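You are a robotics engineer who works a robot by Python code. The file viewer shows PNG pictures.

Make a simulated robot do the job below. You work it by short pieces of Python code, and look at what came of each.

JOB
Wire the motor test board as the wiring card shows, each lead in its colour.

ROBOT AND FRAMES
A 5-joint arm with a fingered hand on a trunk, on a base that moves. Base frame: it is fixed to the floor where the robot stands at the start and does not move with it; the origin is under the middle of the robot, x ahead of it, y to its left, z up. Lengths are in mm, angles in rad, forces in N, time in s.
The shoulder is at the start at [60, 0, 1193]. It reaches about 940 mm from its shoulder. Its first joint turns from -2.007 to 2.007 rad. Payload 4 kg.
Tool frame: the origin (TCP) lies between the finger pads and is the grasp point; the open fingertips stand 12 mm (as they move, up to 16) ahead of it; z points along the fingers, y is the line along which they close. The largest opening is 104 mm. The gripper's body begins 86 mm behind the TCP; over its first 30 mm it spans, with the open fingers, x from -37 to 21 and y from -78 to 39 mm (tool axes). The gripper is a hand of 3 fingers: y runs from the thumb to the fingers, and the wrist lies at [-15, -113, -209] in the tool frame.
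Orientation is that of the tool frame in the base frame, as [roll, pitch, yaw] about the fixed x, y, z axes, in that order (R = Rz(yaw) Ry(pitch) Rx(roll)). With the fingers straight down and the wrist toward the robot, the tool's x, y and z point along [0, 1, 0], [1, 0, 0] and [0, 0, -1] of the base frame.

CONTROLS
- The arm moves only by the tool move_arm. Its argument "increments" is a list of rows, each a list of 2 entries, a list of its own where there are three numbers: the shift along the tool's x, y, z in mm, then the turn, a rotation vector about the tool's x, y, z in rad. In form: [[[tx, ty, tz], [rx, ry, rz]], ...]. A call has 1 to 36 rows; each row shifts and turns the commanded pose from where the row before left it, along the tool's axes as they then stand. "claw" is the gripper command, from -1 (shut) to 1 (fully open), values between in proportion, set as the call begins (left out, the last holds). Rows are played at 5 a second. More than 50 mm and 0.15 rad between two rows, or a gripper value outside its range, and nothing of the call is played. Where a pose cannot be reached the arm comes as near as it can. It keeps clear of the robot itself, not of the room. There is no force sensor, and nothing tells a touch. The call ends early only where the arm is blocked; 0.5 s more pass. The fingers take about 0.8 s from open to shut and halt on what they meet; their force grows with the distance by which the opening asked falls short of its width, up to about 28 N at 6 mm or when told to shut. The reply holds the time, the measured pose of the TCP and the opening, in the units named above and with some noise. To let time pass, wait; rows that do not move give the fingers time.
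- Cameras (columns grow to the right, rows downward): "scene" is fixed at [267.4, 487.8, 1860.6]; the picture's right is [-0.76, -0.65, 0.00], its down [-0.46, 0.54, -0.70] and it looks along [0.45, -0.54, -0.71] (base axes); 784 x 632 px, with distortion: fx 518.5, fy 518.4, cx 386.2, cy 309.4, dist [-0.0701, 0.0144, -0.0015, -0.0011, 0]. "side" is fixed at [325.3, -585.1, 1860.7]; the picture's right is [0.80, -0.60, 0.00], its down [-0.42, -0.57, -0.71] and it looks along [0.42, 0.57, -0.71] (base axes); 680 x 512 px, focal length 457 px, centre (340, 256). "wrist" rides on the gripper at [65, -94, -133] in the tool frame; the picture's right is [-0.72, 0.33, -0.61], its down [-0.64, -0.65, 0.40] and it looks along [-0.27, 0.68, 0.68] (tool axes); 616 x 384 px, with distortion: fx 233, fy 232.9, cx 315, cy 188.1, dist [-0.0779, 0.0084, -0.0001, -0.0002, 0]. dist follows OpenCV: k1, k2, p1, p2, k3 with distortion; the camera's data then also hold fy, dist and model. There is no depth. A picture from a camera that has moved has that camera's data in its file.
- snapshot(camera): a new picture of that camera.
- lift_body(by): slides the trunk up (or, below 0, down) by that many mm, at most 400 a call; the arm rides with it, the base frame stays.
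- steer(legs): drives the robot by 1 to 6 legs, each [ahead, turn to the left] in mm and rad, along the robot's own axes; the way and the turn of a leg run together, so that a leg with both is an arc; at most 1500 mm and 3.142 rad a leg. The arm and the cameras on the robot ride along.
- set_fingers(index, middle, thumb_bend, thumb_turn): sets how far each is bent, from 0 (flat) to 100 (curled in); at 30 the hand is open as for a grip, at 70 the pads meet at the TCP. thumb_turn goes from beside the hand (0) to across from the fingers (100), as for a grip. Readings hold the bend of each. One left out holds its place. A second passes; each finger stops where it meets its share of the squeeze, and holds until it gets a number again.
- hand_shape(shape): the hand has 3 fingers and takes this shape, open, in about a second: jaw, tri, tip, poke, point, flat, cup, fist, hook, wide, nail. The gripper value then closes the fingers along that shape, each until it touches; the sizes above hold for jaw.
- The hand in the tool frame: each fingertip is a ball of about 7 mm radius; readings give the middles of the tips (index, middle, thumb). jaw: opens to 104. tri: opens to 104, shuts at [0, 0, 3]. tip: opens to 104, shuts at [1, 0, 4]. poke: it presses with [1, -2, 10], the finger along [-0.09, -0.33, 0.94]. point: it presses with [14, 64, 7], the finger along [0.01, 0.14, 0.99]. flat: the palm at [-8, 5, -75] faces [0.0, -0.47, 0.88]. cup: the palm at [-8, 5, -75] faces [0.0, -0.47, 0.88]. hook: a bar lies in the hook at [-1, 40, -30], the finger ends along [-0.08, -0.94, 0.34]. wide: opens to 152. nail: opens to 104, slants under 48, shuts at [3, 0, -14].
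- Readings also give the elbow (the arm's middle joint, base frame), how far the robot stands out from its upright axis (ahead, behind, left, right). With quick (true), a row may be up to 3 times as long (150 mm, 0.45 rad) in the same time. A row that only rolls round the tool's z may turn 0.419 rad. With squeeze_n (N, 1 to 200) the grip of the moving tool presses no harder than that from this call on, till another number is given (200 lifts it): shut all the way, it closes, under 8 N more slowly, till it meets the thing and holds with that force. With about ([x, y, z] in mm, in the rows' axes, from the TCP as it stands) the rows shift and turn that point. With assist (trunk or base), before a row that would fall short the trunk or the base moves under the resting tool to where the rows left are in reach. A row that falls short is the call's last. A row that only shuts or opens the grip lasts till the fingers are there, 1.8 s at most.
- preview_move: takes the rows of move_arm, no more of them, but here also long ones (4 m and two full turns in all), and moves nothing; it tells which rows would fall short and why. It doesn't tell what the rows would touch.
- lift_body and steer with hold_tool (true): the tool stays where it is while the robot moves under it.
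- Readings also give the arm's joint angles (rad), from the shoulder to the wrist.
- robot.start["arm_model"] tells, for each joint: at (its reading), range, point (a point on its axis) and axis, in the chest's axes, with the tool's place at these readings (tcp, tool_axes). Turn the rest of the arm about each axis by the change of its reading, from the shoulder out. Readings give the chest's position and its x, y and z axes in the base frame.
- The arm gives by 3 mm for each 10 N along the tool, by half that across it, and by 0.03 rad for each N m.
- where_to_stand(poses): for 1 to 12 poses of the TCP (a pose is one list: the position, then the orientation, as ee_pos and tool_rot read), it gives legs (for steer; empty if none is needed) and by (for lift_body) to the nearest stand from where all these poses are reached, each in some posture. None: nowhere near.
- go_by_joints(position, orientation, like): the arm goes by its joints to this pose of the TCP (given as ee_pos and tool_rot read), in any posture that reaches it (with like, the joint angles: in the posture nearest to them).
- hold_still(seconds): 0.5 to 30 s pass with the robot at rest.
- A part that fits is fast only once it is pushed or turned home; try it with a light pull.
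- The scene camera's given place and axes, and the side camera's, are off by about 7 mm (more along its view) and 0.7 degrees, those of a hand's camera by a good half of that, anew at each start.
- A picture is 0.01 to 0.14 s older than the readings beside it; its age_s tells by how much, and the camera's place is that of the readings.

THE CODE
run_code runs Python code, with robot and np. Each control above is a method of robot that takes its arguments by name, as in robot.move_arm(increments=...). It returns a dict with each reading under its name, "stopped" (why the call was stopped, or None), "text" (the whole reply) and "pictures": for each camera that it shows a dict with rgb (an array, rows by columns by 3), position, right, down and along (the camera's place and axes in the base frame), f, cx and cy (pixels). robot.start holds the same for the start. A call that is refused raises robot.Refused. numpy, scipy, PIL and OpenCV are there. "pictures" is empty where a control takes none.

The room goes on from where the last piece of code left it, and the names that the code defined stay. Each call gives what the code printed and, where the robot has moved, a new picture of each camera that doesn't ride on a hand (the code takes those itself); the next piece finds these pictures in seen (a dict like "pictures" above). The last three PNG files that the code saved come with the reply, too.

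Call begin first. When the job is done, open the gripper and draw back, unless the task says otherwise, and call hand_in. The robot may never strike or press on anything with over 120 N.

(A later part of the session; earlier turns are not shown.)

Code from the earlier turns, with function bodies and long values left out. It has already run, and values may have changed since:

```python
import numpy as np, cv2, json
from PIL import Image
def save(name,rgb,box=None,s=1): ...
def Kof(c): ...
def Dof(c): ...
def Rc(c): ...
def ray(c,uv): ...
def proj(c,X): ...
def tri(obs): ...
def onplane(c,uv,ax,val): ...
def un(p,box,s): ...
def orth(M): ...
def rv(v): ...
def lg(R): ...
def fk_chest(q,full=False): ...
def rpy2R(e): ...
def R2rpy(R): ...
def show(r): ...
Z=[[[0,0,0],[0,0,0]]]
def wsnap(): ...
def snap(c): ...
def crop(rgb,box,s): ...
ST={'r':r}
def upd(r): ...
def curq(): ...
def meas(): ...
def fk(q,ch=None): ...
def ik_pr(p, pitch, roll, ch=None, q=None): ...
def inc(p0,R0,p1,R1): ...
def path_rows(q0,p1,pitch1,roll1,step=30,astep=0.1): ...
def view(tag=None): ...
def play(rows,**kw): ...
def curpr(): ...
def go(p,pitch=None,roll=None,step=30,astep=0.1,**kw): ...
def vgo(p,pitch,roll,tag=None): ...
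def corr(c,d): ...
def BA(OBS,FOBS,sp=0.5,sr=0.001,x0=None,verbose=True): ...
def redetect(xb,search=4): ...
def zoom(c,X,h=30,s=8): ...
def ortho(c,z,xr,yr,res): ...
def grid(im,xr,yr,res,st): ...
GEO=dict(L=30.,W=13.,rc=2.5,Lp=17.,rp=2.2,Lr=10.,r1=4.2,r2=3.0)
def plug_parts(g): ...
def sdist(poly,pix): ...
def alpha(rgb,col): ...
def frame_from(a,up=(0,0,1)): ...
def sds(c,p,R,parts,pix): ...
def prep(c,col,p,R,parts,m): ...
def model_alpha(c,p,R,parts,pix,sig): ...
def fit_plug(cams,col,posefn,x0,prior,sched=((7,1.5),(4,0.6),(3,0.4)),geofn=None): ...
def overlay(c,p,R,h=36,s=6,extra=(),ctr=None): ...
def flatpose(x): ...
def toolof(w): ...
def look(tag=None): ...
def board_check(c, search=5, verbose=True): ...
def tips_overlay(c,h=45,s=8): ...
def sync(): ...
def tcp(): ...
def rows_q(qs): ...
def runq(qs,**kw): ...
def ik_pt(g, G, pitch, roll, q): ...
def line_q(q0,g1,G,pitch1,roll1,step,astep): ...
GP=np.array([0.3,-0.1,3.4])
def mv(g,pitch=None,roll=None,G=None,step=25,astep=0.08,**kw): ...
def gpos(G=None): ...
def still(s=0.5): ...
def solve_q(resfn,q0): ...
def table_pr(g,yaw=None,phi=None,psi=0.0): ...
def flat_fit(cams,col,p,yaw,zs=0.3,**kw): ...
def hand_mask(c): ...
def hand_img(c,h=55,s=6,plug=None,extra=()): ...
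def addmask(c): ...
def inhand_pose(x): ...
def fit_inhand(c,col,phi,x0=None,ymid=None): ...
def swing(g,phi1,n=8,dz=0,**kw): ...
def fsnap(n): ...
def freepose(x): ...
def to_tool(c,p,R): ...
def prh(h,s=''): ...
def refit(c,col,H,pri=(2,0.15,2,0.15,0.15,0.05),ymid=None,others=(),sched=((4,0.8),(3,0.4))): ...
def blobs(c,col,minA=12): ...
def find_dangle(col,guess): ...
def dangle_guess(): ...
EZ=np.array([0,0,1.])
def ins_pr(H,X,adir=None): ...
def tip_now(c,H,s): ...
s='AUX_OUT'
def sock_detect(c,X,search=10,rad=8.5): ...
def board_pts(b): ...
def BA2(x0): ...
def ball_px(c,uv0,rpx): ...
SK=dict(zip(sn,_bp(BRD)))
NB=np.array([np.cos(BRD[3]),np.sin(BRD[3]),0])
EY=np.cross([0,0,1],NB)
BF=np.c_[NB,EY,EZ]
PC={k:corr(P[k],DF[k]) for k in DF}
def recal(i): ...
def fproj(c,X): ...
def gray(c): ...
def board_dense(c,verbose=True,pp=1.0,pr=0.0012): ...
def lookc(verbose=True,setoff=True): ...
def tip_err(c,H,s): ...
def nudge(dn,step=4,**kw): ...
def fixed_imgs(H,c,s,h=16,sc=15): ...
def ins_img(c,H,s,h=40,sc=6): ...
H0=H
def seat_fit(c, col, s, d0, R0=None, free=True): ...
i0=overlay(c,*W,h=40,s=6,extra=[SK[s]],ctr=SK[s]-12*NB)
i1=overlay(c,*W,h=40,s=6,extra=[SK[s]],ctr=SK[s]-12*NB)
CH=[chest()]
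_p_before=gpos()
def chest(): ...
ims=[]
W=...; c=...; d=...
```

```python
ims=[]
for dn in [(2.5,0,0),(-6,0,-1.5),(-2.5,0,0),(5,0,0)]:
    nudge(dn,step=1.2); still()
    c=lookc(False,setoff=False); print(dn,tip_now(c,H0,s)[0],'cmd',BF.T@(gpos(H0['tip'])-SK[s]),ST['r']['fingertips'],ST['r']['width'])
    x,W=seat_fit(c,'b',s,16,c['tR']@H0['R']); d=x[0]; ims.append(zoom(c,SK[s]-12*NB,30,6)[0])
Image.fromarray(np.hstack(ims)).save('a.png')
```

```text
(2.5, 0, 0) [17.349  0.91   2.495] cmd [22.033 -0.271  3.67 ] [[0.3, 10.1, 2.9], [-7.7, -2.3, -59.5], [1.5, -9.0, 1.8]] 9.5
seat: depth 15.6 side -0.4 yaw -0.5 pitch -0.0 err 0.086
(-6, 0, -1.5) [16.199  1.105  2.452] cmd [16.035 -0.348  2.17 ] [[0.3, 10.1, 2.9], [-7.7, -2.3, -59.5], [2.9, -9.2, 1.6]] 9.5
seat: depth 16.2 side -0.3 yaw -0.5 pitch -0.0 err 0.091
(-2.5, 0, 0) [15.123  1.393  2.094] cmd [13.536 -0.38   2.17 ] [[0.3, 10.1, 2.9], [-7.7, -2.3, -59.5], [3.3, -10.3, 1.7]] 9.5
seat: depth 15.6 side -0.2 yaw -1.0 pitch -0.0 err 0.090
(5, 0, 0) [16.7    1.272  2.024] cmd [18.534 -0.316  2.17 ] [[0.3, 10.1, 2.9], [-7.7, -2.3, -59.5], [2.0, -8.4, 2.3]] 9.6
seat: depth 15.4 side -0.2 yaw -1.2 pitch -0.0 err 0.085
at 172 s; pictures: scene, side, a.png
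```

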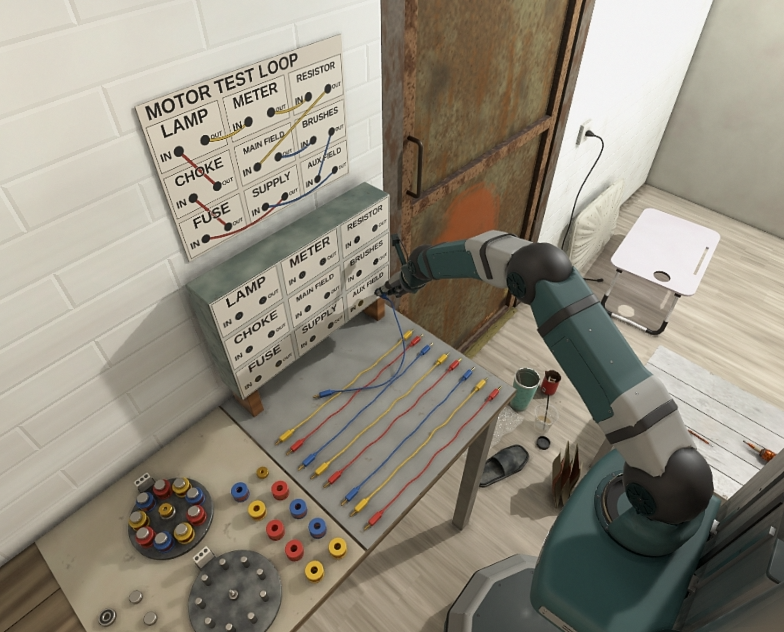

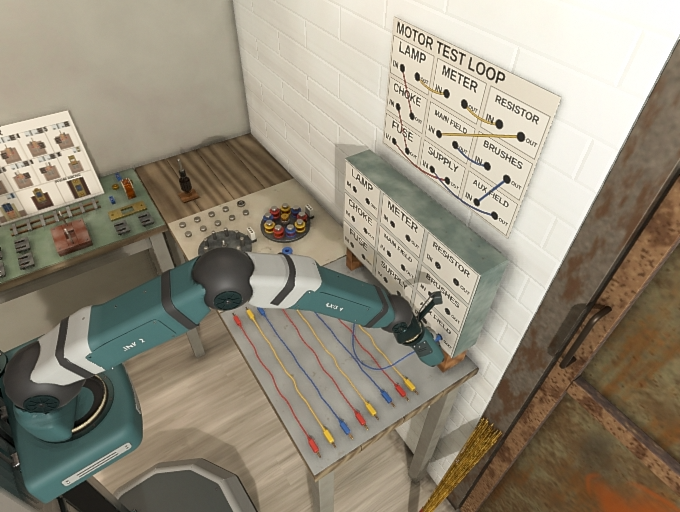

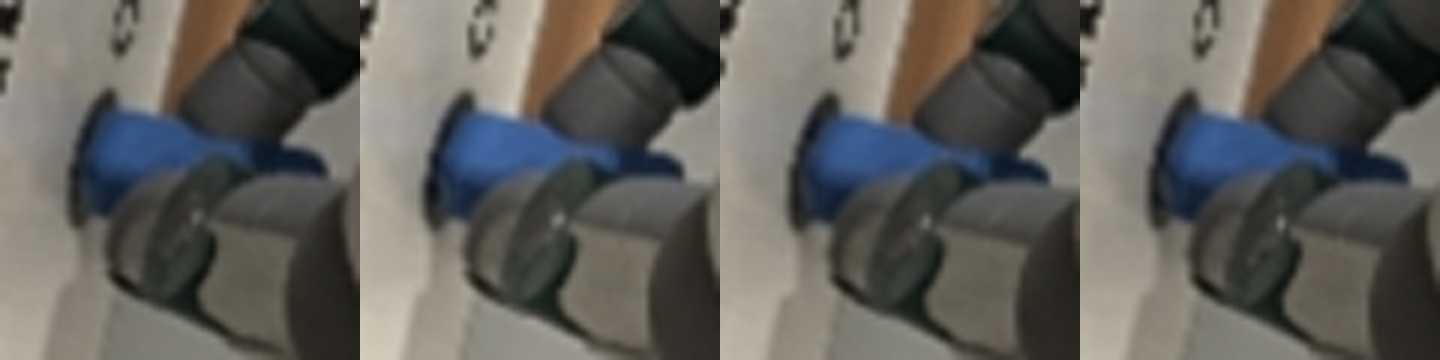

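```python
nudge((-1.5,0,0),step=1.5)
r=upd(robot.move_arm(increments=Z*3,claw=-0.55)); still()
c=lookc(False); addmask(c); x,W=seat_fit(c,'b',s,15.8,c['tR']@H0['R']); i0=overlay(c,*W,h=30,s=6,ctr=SK[s]-12*NB)
p,R=tcp(); mv(gpos()-35*R[:,2],step=5); mv(gpos()-40*NB+[0,0,20],step=10); still()
c=lookc(); x,W=seat_fit(c,'b',s,15.8,W[1]); i1=overlay(c,*W,h=30,s=6,ctr=SK[s]-12*NB)
Image.fromarray(np.hstack([i0,i1,zoom(c,SK[s]-12*NB,30,6)[0]])).save('a.png')
def topview(cams=None,xr=(490,960),yr=(-300,260),res=0.8,z=829):
    cams=cams or [fsnap('scene'),fsnap('side')]
    return np.hstack([grid(ortho(c,z,xr,yr,res),xr,yr,res,50) for c in cams])
Image.fromarray(topview()).save('b.png')
```

```text
seat: depth 15.5 side -0.2 yaw -0.8 pitch 0.0 err 0.073
dense n 11258 shift [ 0.187  0.251 -0.044] rot [ 0.344  0.851 -0.668] res 0.047 sd [0.11 0.08 0.06]
seat: depth 14.8 side -0.4 yaw -0.3 pitch 0.2 err 0.104
at 179 s; pictures: scene, side, a.png, b.png
```

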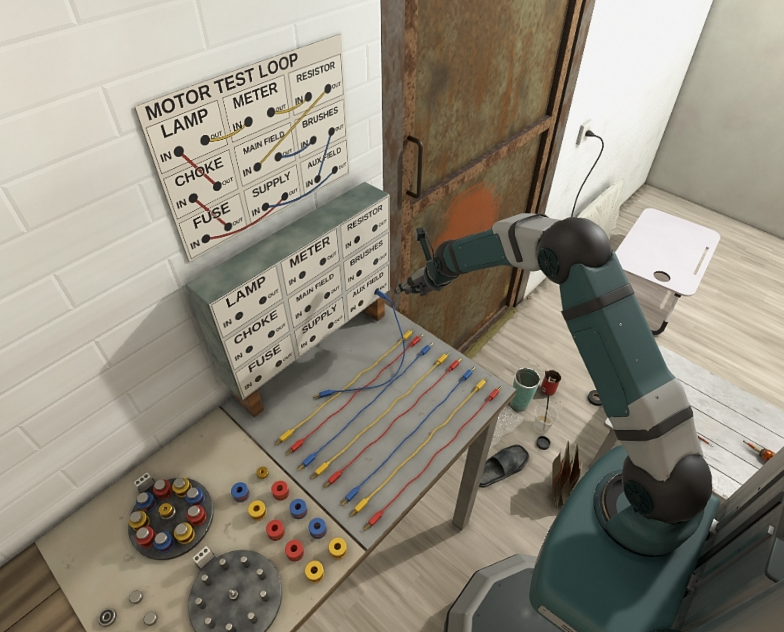

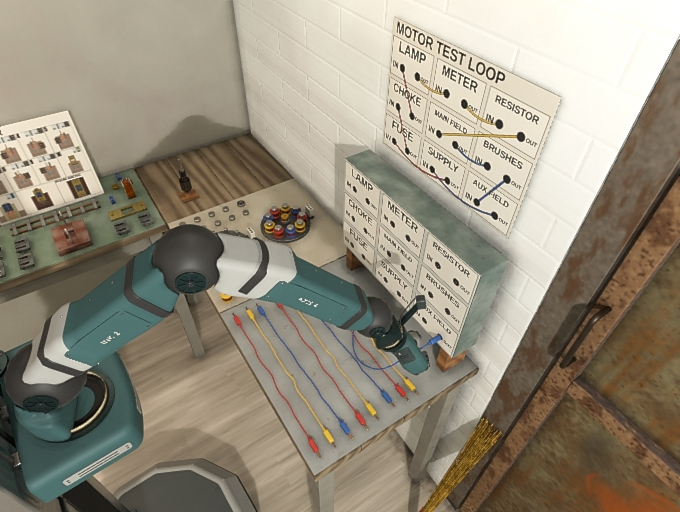

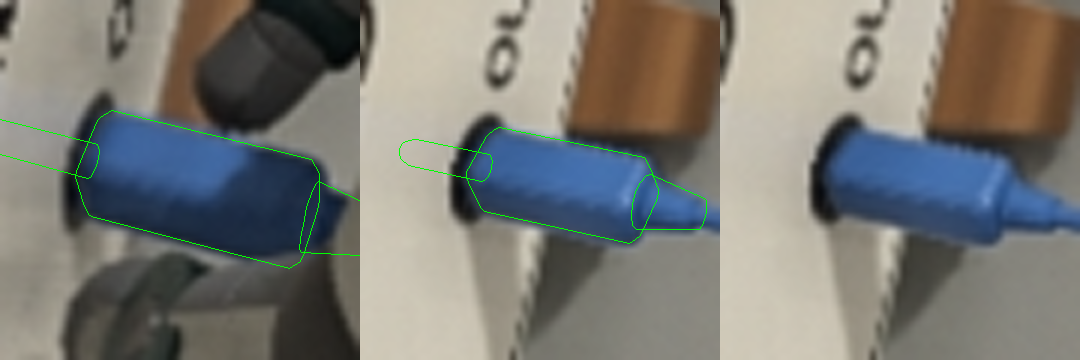

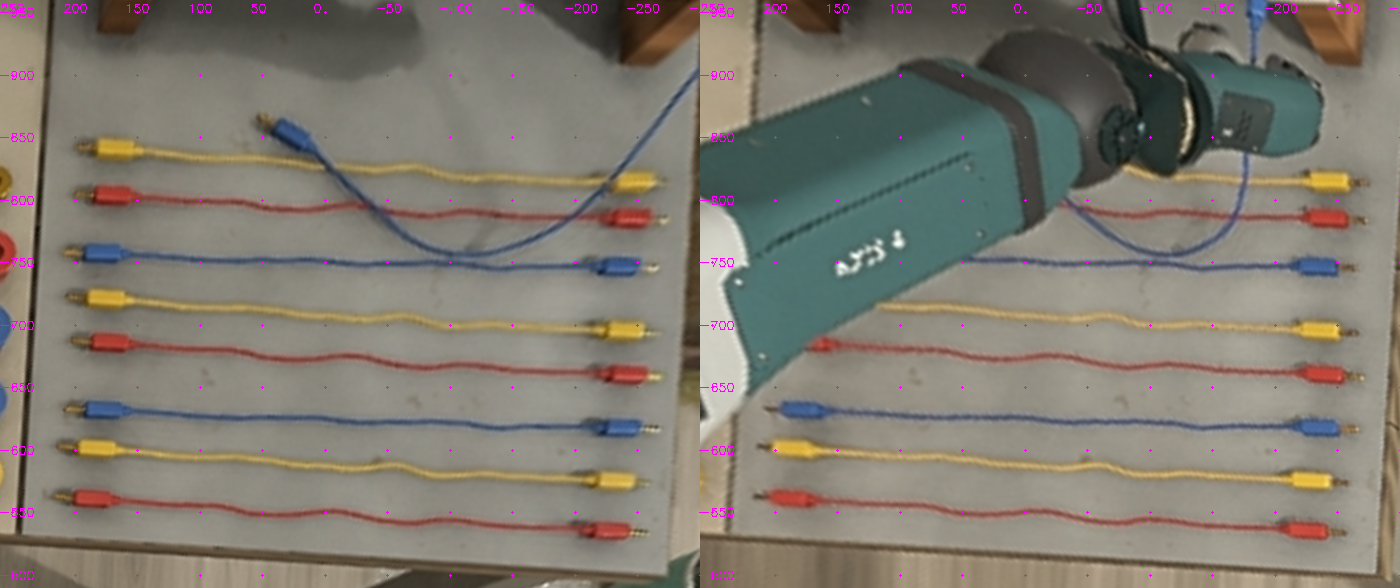

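```python
ZP=829.4; ZT=823.9; ZG=831.6
def coarse(c,col,p,yaw,rng=12,dy=0.4):
    res=1.0; h=rng+45; xr=(p[0]-h,p[0]+h); yr=(p[1]-h,p[1]+h); im=ortho(c,ZP,xr,yr,res)
    ab=alpha(im,col).astype(np.float32); ap=alpha(im,'p').astype(np.float32); k=np.arange(34,-35,-1.); X,Y=np.meshgrid(k,k,indexing='ij'); best=(-9,)
    for yw in yaw+np.arange(-dy,dy+1e-6,0.06):
        s_=X*np.cos(yw)+Y*np.sin(yw); t=np.abs(-X*np.sin(yw)+Y*np.cos(yw))
        body=((np.abs(s_)<13)&(t<5)); mar=((np.abs(s_)<14)&(t>9)&(t<12))|((s_>18)&(s_<28)&(t>4)&(t<8)); pin=(s_>17)&(s_<28)&(t<1.6)
        sc_=cv2.matchTemplate(ab,(body/body.sum()-mar/mar.sum()).astype(np.float32),cv2.TM_CCORR)+0.4*cv2.matchTemplate(ap,(pin/pin.sum()).astype(np.float32),cv2.TM_CCORR)
        i,j=np.unravel_index(sc_.argmax(),sc_.shape)
        if sc_[i,j]>best[0]: best=(sc_[i,j],xr[1]-(i+34),yr[1]-(j+34),yw)
    return np.array([best[1],best[2],ZP,best[3]]),best[0]
def measure_flat(c,col,p,yaw,rng=10,dy=0.4):
    addmask(c); x0,sc_=coarse(c,col,p,yaw,rng,dy); x,e=flat_fit([c],col,x0,x0[3],zs=0.02,sched=((5,1.0),(3,0.4)))
    print('flat plug',x[:2],'yaw %.1f score %.2f err %.3f'%(np.degrees(x[3]),sc_,e)); return x
def avec(y): return np.array([np.cos(y),np.sin(y),0])
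def uvec(y): return np.array([-np.sin(y),np.cos(y),0])
def hover(col,p,yaw,phi=None,via=True):
    g=np.r_[p[0],p[1],ZG]
    pi_,ro_,ph,yw,ok=table_pr(g,yaw=yaw) if phi is None else table_pr(g,phi=phi)
    gh=g-24*avec(yaw)+[0,0,32]
    if via: mv(gh+[-25,0,50],pi_,ro_)
    mv(gh,pi_,ro_,step=15); still()
    c=lookc(); x=measure_flat(c,col,p,yaw); pi_,ro_,ph,yw,ok=table_pr(np.r_[x[:2],ZG],yaw=x[3]); print('aligned phi %.1f'%np.degrees(ph),ok,'hand yaw at 45: %.1f'%np.degrees(table_pr(np.r_[x[:2],ZG],phi=np.pi/4)[3]))
    return x,c
def claw_for(w): return w/52.0-1
mv(gpos()+[-30,0,50])
x,c=hover('b',(853,27),np.radians(58),phi=np.radians(45))
Image.fromarray(hand_img(c,h=70,s=5,plug=flatpose(x))).save('a.png')
```

```text
dense n 11709 shift [-0.638 -0.912  0.936] rot [ 0.592  1.049 -0.126] res 0.044 sd [0.09 0.16 0.1 ]
flat plug [852.224  28.254] yaw 59.1 score 1.01 err 0.147
aligned phi 25.9 True hand yaw at 45: 45.7
at 186 s; pictures: scene, side, a.png
```

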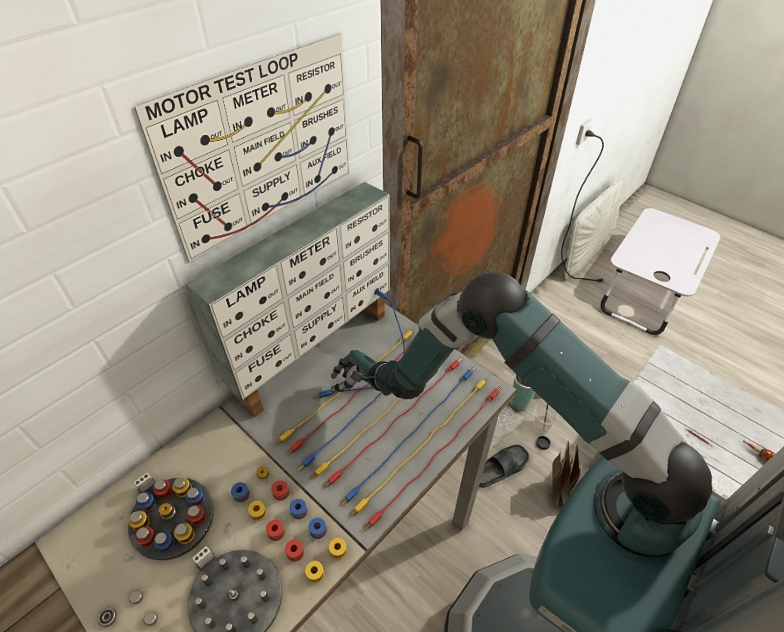

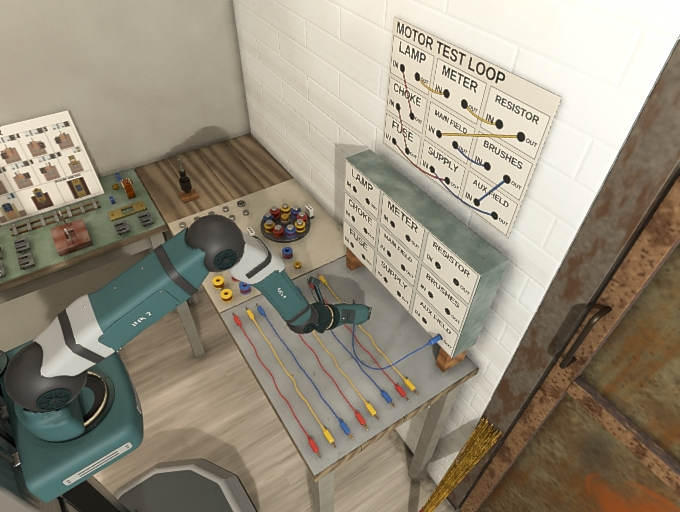

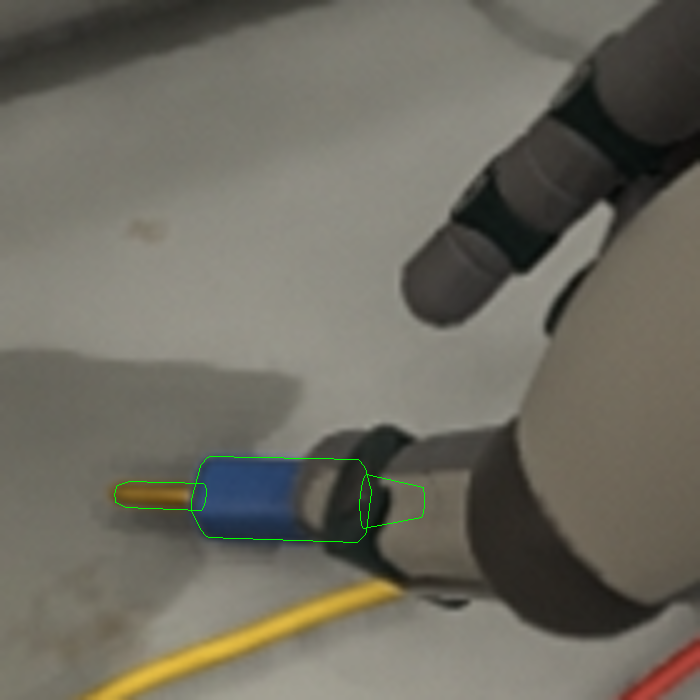

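```python
def descend(x,col,phi=None,w=21,side=0.0,back=1.5,look_first=True):
    # bring the open pinch down around a flat plug; side>0 shifts the hand toward the thumb's side
    g=np.r_[x[:2],ZG]-back*avec(x[3])
    pi_,ro_,ph,yw,ok=table_pr(g,yaw=x[3]) if phi is None else table_pr(g,phi=phi)
    if not ok: raise Exception('no table pose')
    g=g+side*uvec(yw)
    mv(g+[0,0,15],pi_,ro_,step=10,claw=claw_for(w)); still()
    c=lookc(False); addmask(c)
    x2,e=flat_fit([c],col,x,x[3],zs=0.02,sched=((4,0.8),(3,0.4)))
    if np.linalg.norm(x2[:2]-x[:2])<3 and e<0.2 and not c['fix']: g[:2]+=0.5*(x2[:2]-x[:2])
    ft0=np.array(ST['r']['fingertips'])
    mv(g+[0,0,4],step=4); mv(g,step=2); still()
    c=lookc(False,setoff=False); addmask(c)
    x3,e=flat_fit([c],col,x,x[3],zs=0.02,sched=((4,0.8),(3,0.4))); h=to_tool(c,*flatpose(x3)); ft=np.array(ST['r']['fingertips'])
    print('down: G',c['tp']+c['tR']@GP,'target',g,'fix',c['fix'],'tips',ft[0],ft[2],'moved',np.abs(ft-ft0).max().round(1)); prh(h,'  plug in tool (err %.2f)'%e)
    return c,h,x3
def close(firm=True):
    upd(robot.move_arm(increments=Z,claw=-1,squeeze_n=7))
    if firm: upd(robot.move_arm(increments=Z*3,claw=-1,squeeze_n=200))
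    still(); ft=np.array(ST['r']['fingertips']); print('closed: width',ST['r']['width'],'tips',ft[0],ft[2])
def held_flat(col,x):
    c=lookc(False,setoff=False); addmask(c); x2,e=flat_fit([c],col,x,x[3],zs=0.02,sched=((6,1.2),(4,0.8),(3,0.4))); h=to_tool(c,*flatpose(x2)); prh(h,'held, flat fit (err %.2f)'%e); return c,h
c1,h,x=descend(x,'b',phi=np.radians(44),w=20,side=-1.5); i0=hand_img(c1,h=40,plug=h['world'])
close(); c2,H=held_flat('b',x); i1=hand_img(c2,h=40,plug=H['world']); Hf=H
mv(gpos()+[-5,-5,30],step=6); still()
c=lookc(); H=refit(c,'b',H); prh(H,'lifted %.3f'%H['e'])
Image.fromarray(np.hstack([i0,i1,hand_img(c,h=40,plug=H['world'])])).save('a.png')
```

```text
down: G [852.161  24.901 832.899] target [852.535  25.926 831.6  ] fix True tips [-0.3 16.5  4.4] [  1.1 -18.5   2.4] moved 0.7
  plug in tool (err 0.12) centre [-0.41  -2.392  7.582] phi 44.1 skew -12.8 tip [20.592 -9.062 27.94 ]
closed: width 8.3 tips [ 0.  10.3  3.8] [  1.6 -10.9   3.4]
held, flat fit (err 0.13) centre [0.511 0.43  7.448] phi 44.1 skew -0.3 tip [22.071  0.252 28.308]
dense n 12244 shift [0.97  0.14  0.335] rot [ 0.771  1.149 -0.155] res 0.044 sd [0.08 0.15 0.09]
lifted 0.155 centre [-0.104  0.488  7.618] phi 41.5 skew -1.3 tip [22.359 -0.2   27.492]
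at 195 s; pictures: scene, side, a.png
```

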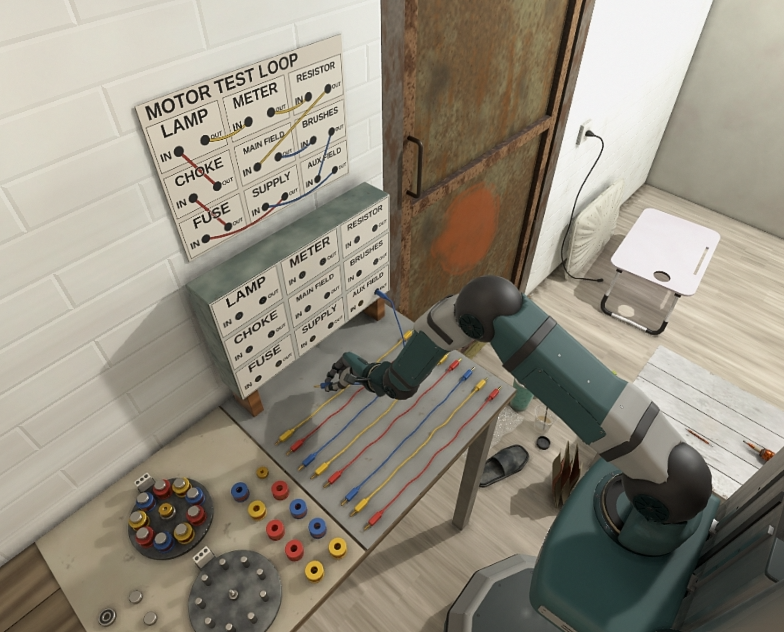

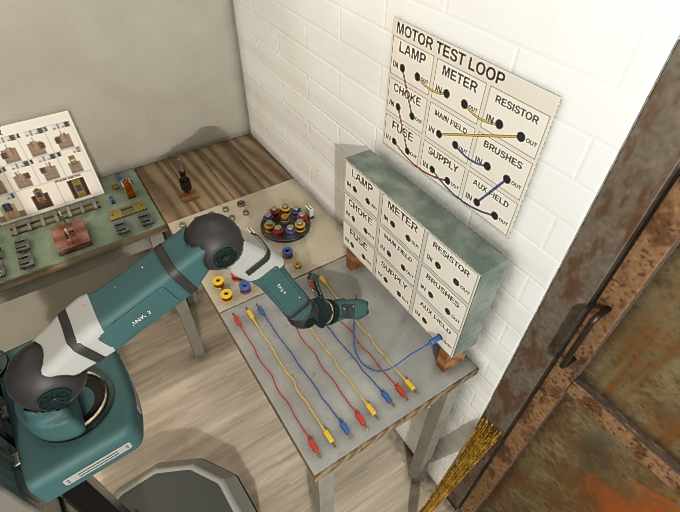

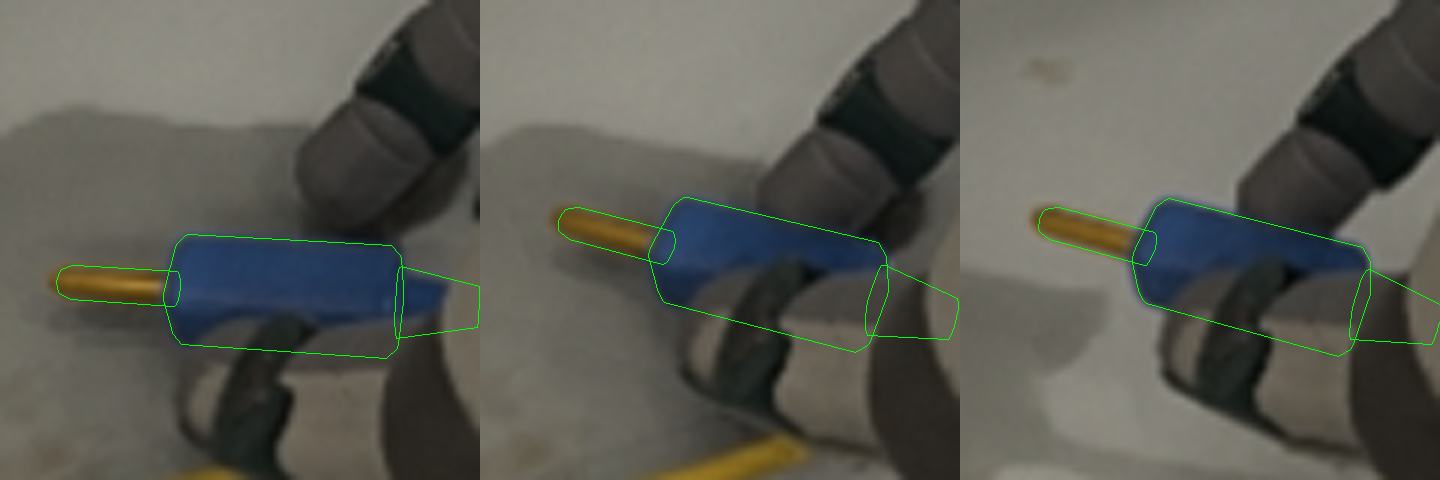

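```python
keys=['L','W','Lp','rp']
for cc,xx in((c1,x),(c2,np.r_[Hf['world'][0],np.arctan2(Hf['world'][1][1,0],Hf['world'][1][0,0])])):
    gf=lambda x: dict(GEO,**dict(zip(keys,x[4:])))
    xg,e,sd_=fit_plug([cc],'b',flatpose,np.r_[xx,[GEO[k] for k in keys]],[5,5,.01,0.3]+[2,1,2,.4],geofn=gf,sched=((4,0.8),(3,0.4))); print(xg,e)
def approach(s,col,H,pre=(-70,0,25),adir=None):
    pi_,ro_,ok=ins_pr(H,SK[s]-14*NB,adir)
    if not ok: raise Exception('no insertion pose')
    mv(SK[s]+BF@np.array(pre,float),pi_,ro_,G=H['tip'],step=15,astep=0.06); mv(SK[s]-22*NB,pi_,ro_,G=H['tip'],step=10); still(1)
    c=lookc(); H=refit(c,col,H,pri=(1.0,0.1,1.0,0.12,0.12,0.05),sched=((5,1.2),(4,0.8),(3,0.4))); prh(H,'at board %.3f'%H['e']); print(tip_now(c,H,s))
    return c,H
s='SUPPLY_IN'
mv(gpos()+[-25,-10,60],step=12)
c,H=approach(s,'b',H)
save('a.png',c['rgb'],None,1.5); Image.fromarray(np.hstack([ins_img(c,H,s)]+fixed_imgs(H,c,s,20,12))).save('b.png')
```

```text
[851.983  28.162 829.4     1.02   28.233  11.491  16.894   2.017] 0.11142637798222066
[854.534  26.64  829.4     0.81   28.738  11.146  16.687   1.965] 0.11239768135763288
dense n 7576 shift [ 0.562 -0.692  0.287] rot [ 1.321  0.944 -1.458] res 0.046 sd [0.09 0.09 0.06]
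at board 0.142 centre [1.276 0.513 7.567] phi 40.4 skew -1.0 tip [24.127  0.012 26.999]
(array([-20.996,  -2.72 ,   1.452]), array([-1.002,  0.416]))
at 205 s; pictures: scene, side, a.png, b.png
```

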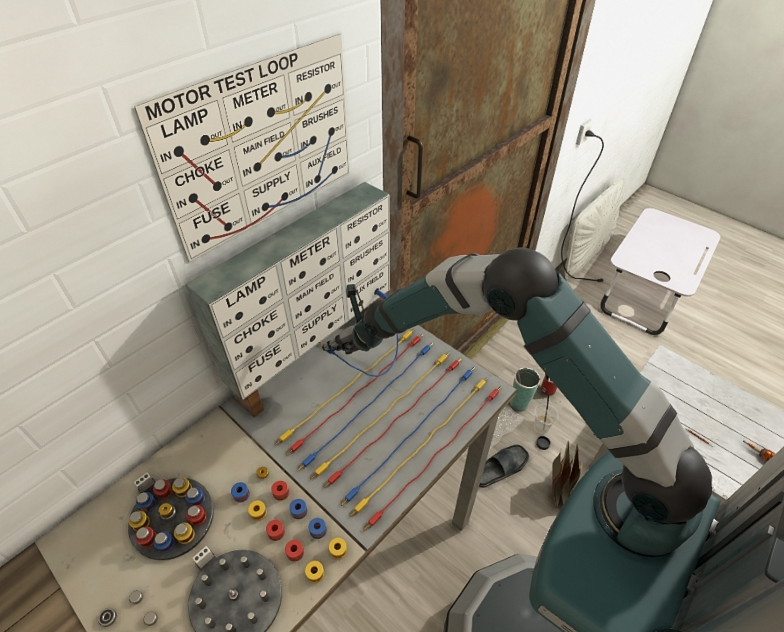

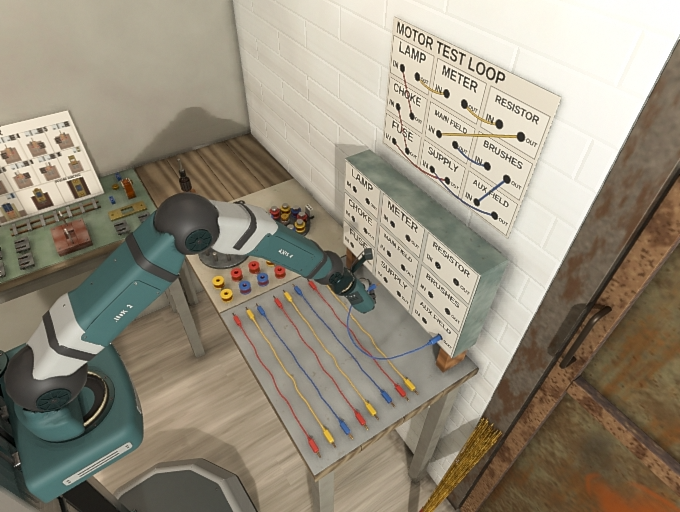

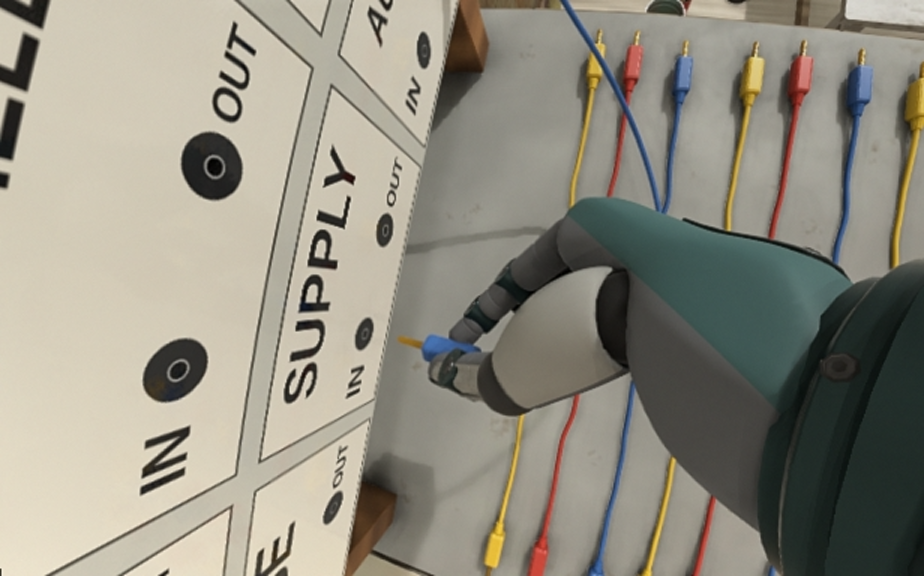

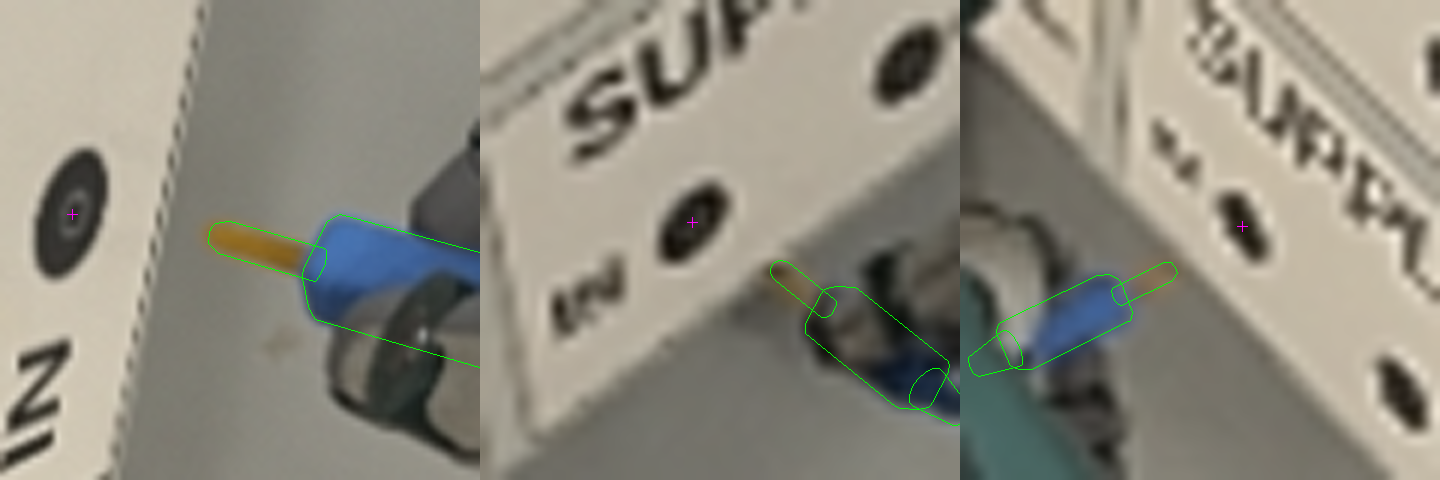

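```python
GEO.update(Lp=16.8,rp=2.05)
def servo(s,col,H,bias=(0,0),n=4):
    c=lookc(False); H=refit(c,col,H,pri=(1.0,0.1,1.0,0.12,0.12,0.05)); prh(H,'before servo %.3f'%H['e'])
    pi_,ro_,ok=ins_pr(H,SK[s]-8*NB); mv(SK[s]-8*NB+bias[0]*EY+bias[1]*EZ,pi_,ro_,G=H['tip'],step=4); still()
    for k in range(n):
        c=lookc(False); e=tip_err(c,H,s)-[0,bias[0],bias[1]]; print('servo',e,tip_now(c,H,s)[1],c['fix'])
        if k>0 and np.abs(e[1:]).max()<0.6: break
        if k==n-1: break
        nudge(np.array([[-5,-3.5,-2.5,-2][k],0,0])-e,step=2); still()
    return c,H
def state(s,col,H,d,tag=''):
    c=lookc(False,setoff=False); cm=BF.T@(gpos(H['tip'])-SK[s]); print(tag,'hand',tip_now(c,H,s)[0].round(1),'cmd',cm.round(1),'w',ST['r']['width'],end=' ')
    x,W=seat_fit(c,col,s,d,c['tR']@H['R']); return c,x[0],cm[0],x
def push(s,col,H):
    ims=[]; cm=(BF.T@(gpos(H['tip'])-SK[s]))[0]
    nudge([4-cm,0,0],step=1.5); still(); c,d,cm,x=state(s,col,H,3,'enter'); ims.append(zoom(c,SK[s]-12*NB,28,5)[0])
    if d<2.0: return 'blocked',ims
    nudge([4,0,0],step=1.3); still(); c,d,cm,x=state(s,col,H,d+2.5,'push'); ims.append(zoom(c,SK[s]-12*NB,28,5)[0])
    if d<6:
        for dz,dn in ((1.5,1.5),(-3,0),(4,0),(-5,0)):
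            nudge([dn,0,dz],step=1); still(); c,d,cm,x=state(s,col,H,d+1,'wiggle %.1f'%dz)
            if d>6.5: break
        else: ims.append(zoom(c,SK[s]-12*NB,28,5)[0]); return 'stuck',ims
    for k in range(6):
        st_=min(4.5,max(d+8.5-cm,0))
        nudge([st_,0,0],step=1.3); still(); d0=d; c,d,cm,x=state(s,col,H,min(d+3.5,16.5),'push')
        if d>15.5 and cm>d+4.5: break
        if cm-d>8: ims.append(zoom(c,SK[s]-12*NB,28,5)[0]); return 'stuck deep',ims
    ims.append(zoom(c,SK[s]-12*NB,28,5)[0]); return ('home' if d>15.5 else 'unsure'),ims
c,H=servo(s,'b',H); top=np.hstack([ins_img(c,H,s,35,4)]+fixed_imgs(H,c,s,14,10))
res_,ims=push(s,'b',H); print(res_)
Image.fromarray(np.hstack([top]+ims)).save('a.png')
```

```text
before servo 0.124 centre [1.466 0.528 7.705] phi 44.3 skew 1.4 tip [23.644  1.293 29.351]
servo [-8.482  1.667 -0.6  ] [ 0.206 -0.287] True
servo [-4.491  0.224 -0.108] [ 0.151 -0.27 ] True
enter hand [ 3.2 -0.6 -0.2] cmd [4.  0.  0.1] w 7.8 seat: depth 2.6 side 0.2 yaw 1.8 pitch -0.0 err 0.140
push hand [ 7.  -0.6  0.4] cmd [8.  0.  0.1] w 6.3 seat: depth 5.8 side -0.0 yaw 0.8 pitch -0.0 err 0.147
wiggle 1.5 hand [ 8.  -0.2  1.1] cmd [9.5 0.  1.6] w 6.0 seat: depth 6.9 side 0.0 yaw -0.1 pitch -0.0 err 0.155
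push hand [11.  -0.4  1. ] cmd [14.   0.   1.6] w 6.0 seat: depth 9.5 side -0.0 yaw 0.2 pitch -0.0 err 0.143
push hand [14.  -0.7  0.4] cmd [18.   0.   1.6] w 6.0 seat: depth 11.9 side -0.1 yaw 1.0 pitch -0.0 err 0.085
push hand [17.2 -1.   0.5] cmd [20.4  0.   1.6] w 6.0 seat: depth 15.8 side -0.3 yaw 1.4 pitch 0.0 err 0.089
home
at 217 s; pictures: scene, side, a.png
```

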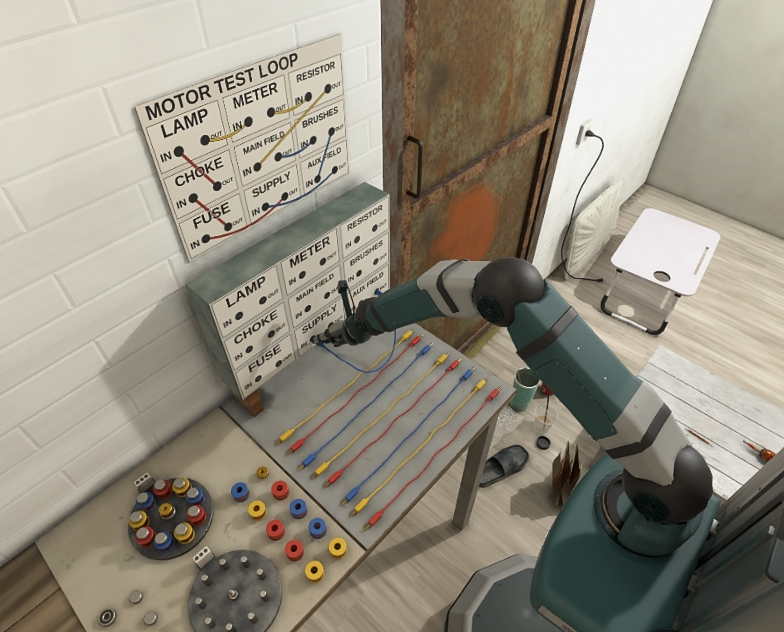

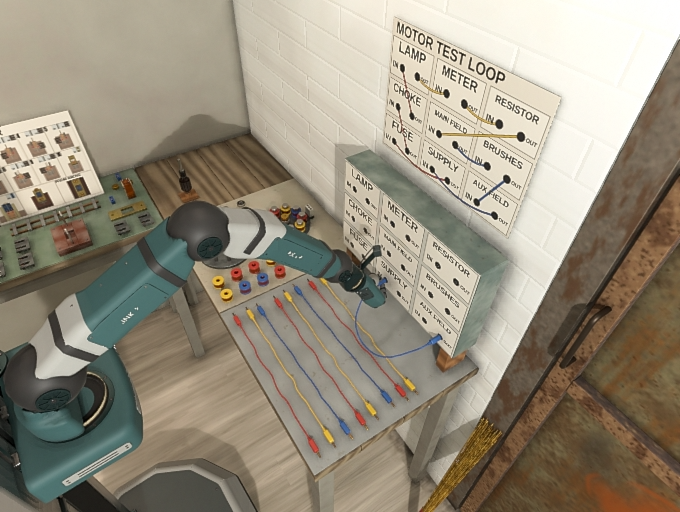

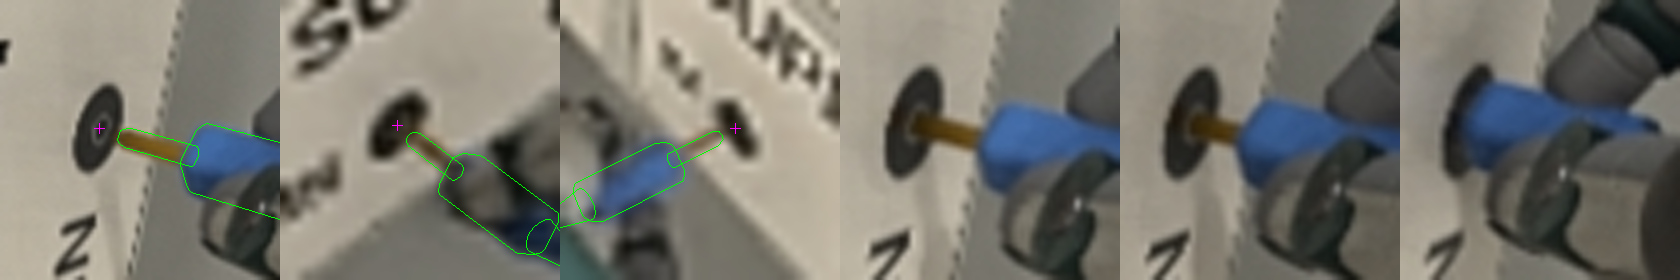

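```python
def finish(s,col,H,extra=3.0):
    nudge([extra,0,0],step=1.2); still(); c,d1,cm,x=state(s,col,H,16.5,'press')
    h=tip_now(c,H,s)[0]
    nudge([d1-1.5-cm,0,0],step=2); still(); c,d2,cm2,x=state(s,col,H,16.5,'pull')
    nudge([cm-cm2-1,0,0],step=2); still(); c,d3,cm3,x=state(s,col,H,16.5,'press')
    nudge([d3+1.5-cm3,0,0],step=2)
    return d1,d2,d3
def release(s,col,H,w=22,back=35):
    upd(robot.move_arm(increments=Z*3,claw=claw_for(w))); still()
    c=lookc(False); x,W=seat_fit(c,col,s,16.5,c['tR']@H['R']); i0=overlay(c,*W,h=28,s=5,ctr=SK[s]-12*NB)
    p,R=tcp(); mv(gpos()-back*R[:,2],step=5); mv(gpos()-35*NB+[0,0,25],step=10); still()
    c=lookc(False); x,W=seat_fit(c,col,s,16.5,W[1]); return [i0,zoom(c,SK[s]-12*NB,28,5)[0]]
print(finish(s,'b',H))
ims=release(s,'b',H)
Image.fromarray(np.hstack(ims)).save('a.png'); 
```

```text
press hand [18.4 -0.6  0.1] cmd [23.4  0.   1.6] w 5.9 seat: depth 16.9 side -0.3 yaw 0.6 pitch 0.0 err 0.094
pull hand [16.8  0.2  0.3] cmd [15.4  0.   1.6] w 5.9 seat: depth 17.4 side 0.0 yaw -0.2 pitch 0.0 err 0.090
press hand [18.1 -0.7  0.4] cmd [22.4  0.   1.6] w 5.9 seat: depth 16.9 side -0.3 yaw 0.6 pitch 0.0 err 0.092
(np.float64(16.885667350281686), np.float64(17.35395660406842), np.float64(16.865685387671206))
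seat: depth 16.7 side -0.4 yaw -0.4 pitch 0.0 err 0.061
seat: depth 16.7 side -0.3 yaw -0.3 pitch 0.1 err 0.069
at 229 s; pictures: scene, side, a.png
```

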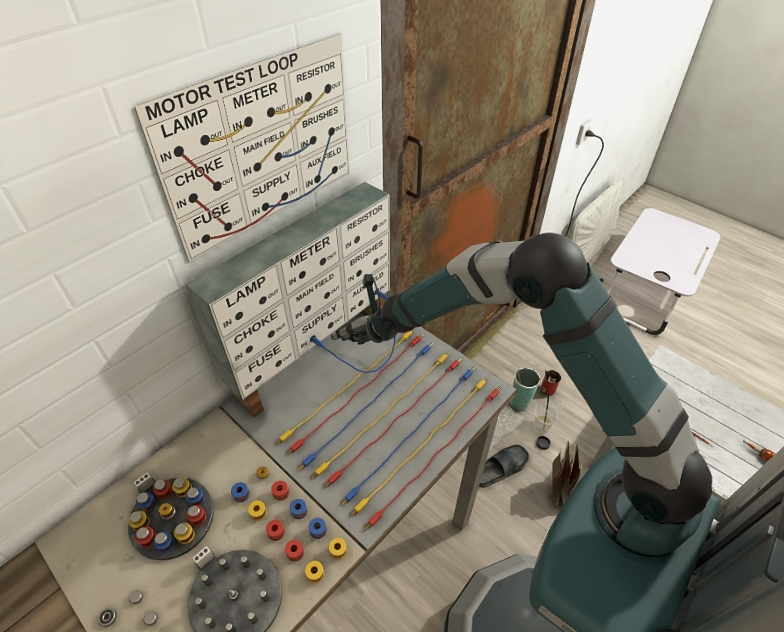

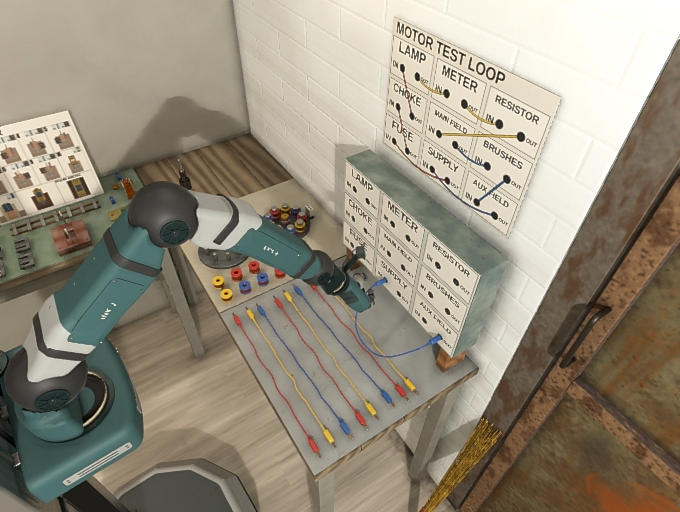

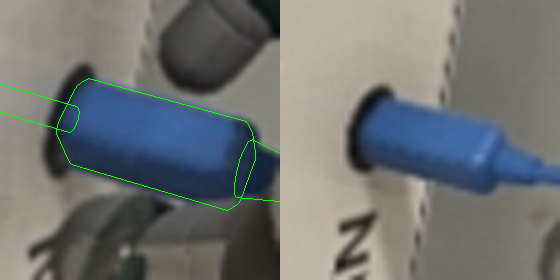

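```python
mv(gpos()+[-60,0,120])
gt=np.array([600,-250,1480.])
def f(p,R):
    d=(gt-PC['side']['position']); d/=np.linalg.norm(d); return np.r_[p+ST['off']+R@np.array([0,10,-40.])-gt,200*(R[:,0]-d)]
q,ok=solve_q(f,ik_pr(gt,1.9,-0.7)[0]); print(q,ok)
mv(gt,q[1:4].sum(),q[4],G=np.array([0,10,-40.]),step=30,claw=claw_for(8)); still(1)
def toolplane(c,tp,tR,x0,res=0.3):
    ys=np.arange(-140,90,res); zs=np.arange(-200,30,res); Y,Z_=np.meshgrid(ys,zs); X=tp+np.stack([np.full_like(Y,x0),Y,Z_],-1)@tR.T
    u,v,ok=fproj(c,X); im=cv2.remap(np.ascontiguousarray(c['rgb']),u.astype(np.float32),v.astype(np.float32),cv2.INTER_CUBIC)
    for y in range(-140,90,20):
        for z in range(-200,30,20): cv2.circle(im,(int((y+140)/res),int((z+200)/res)),2 if y and z else 3,(255,0,255) if y and z else (0,255,0),-1)
    return im
tp,tR=meas(); sd=fsnap('side'); a_=toolplane(sd,tp,tR,-10); print(ST['r']['fingertips'])
upd(robot.move_arm(increments=Z*3,claw=claw_for(22))); still(); b_=toolplane(fsnap('side'),tp,tR,-10)
Image.fromarray(np.hstack([a_,b_])).save('a.png')
```

```text
[ 0.555 -0.311  2.173 -0.438 -0.733] True
[[1.2, 10.4, 4.1], [-9.3, -3.0, -46.6], [-0.5, -11.2, 2.9]]
at 245 s; pictures: scene, side, a.png
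```

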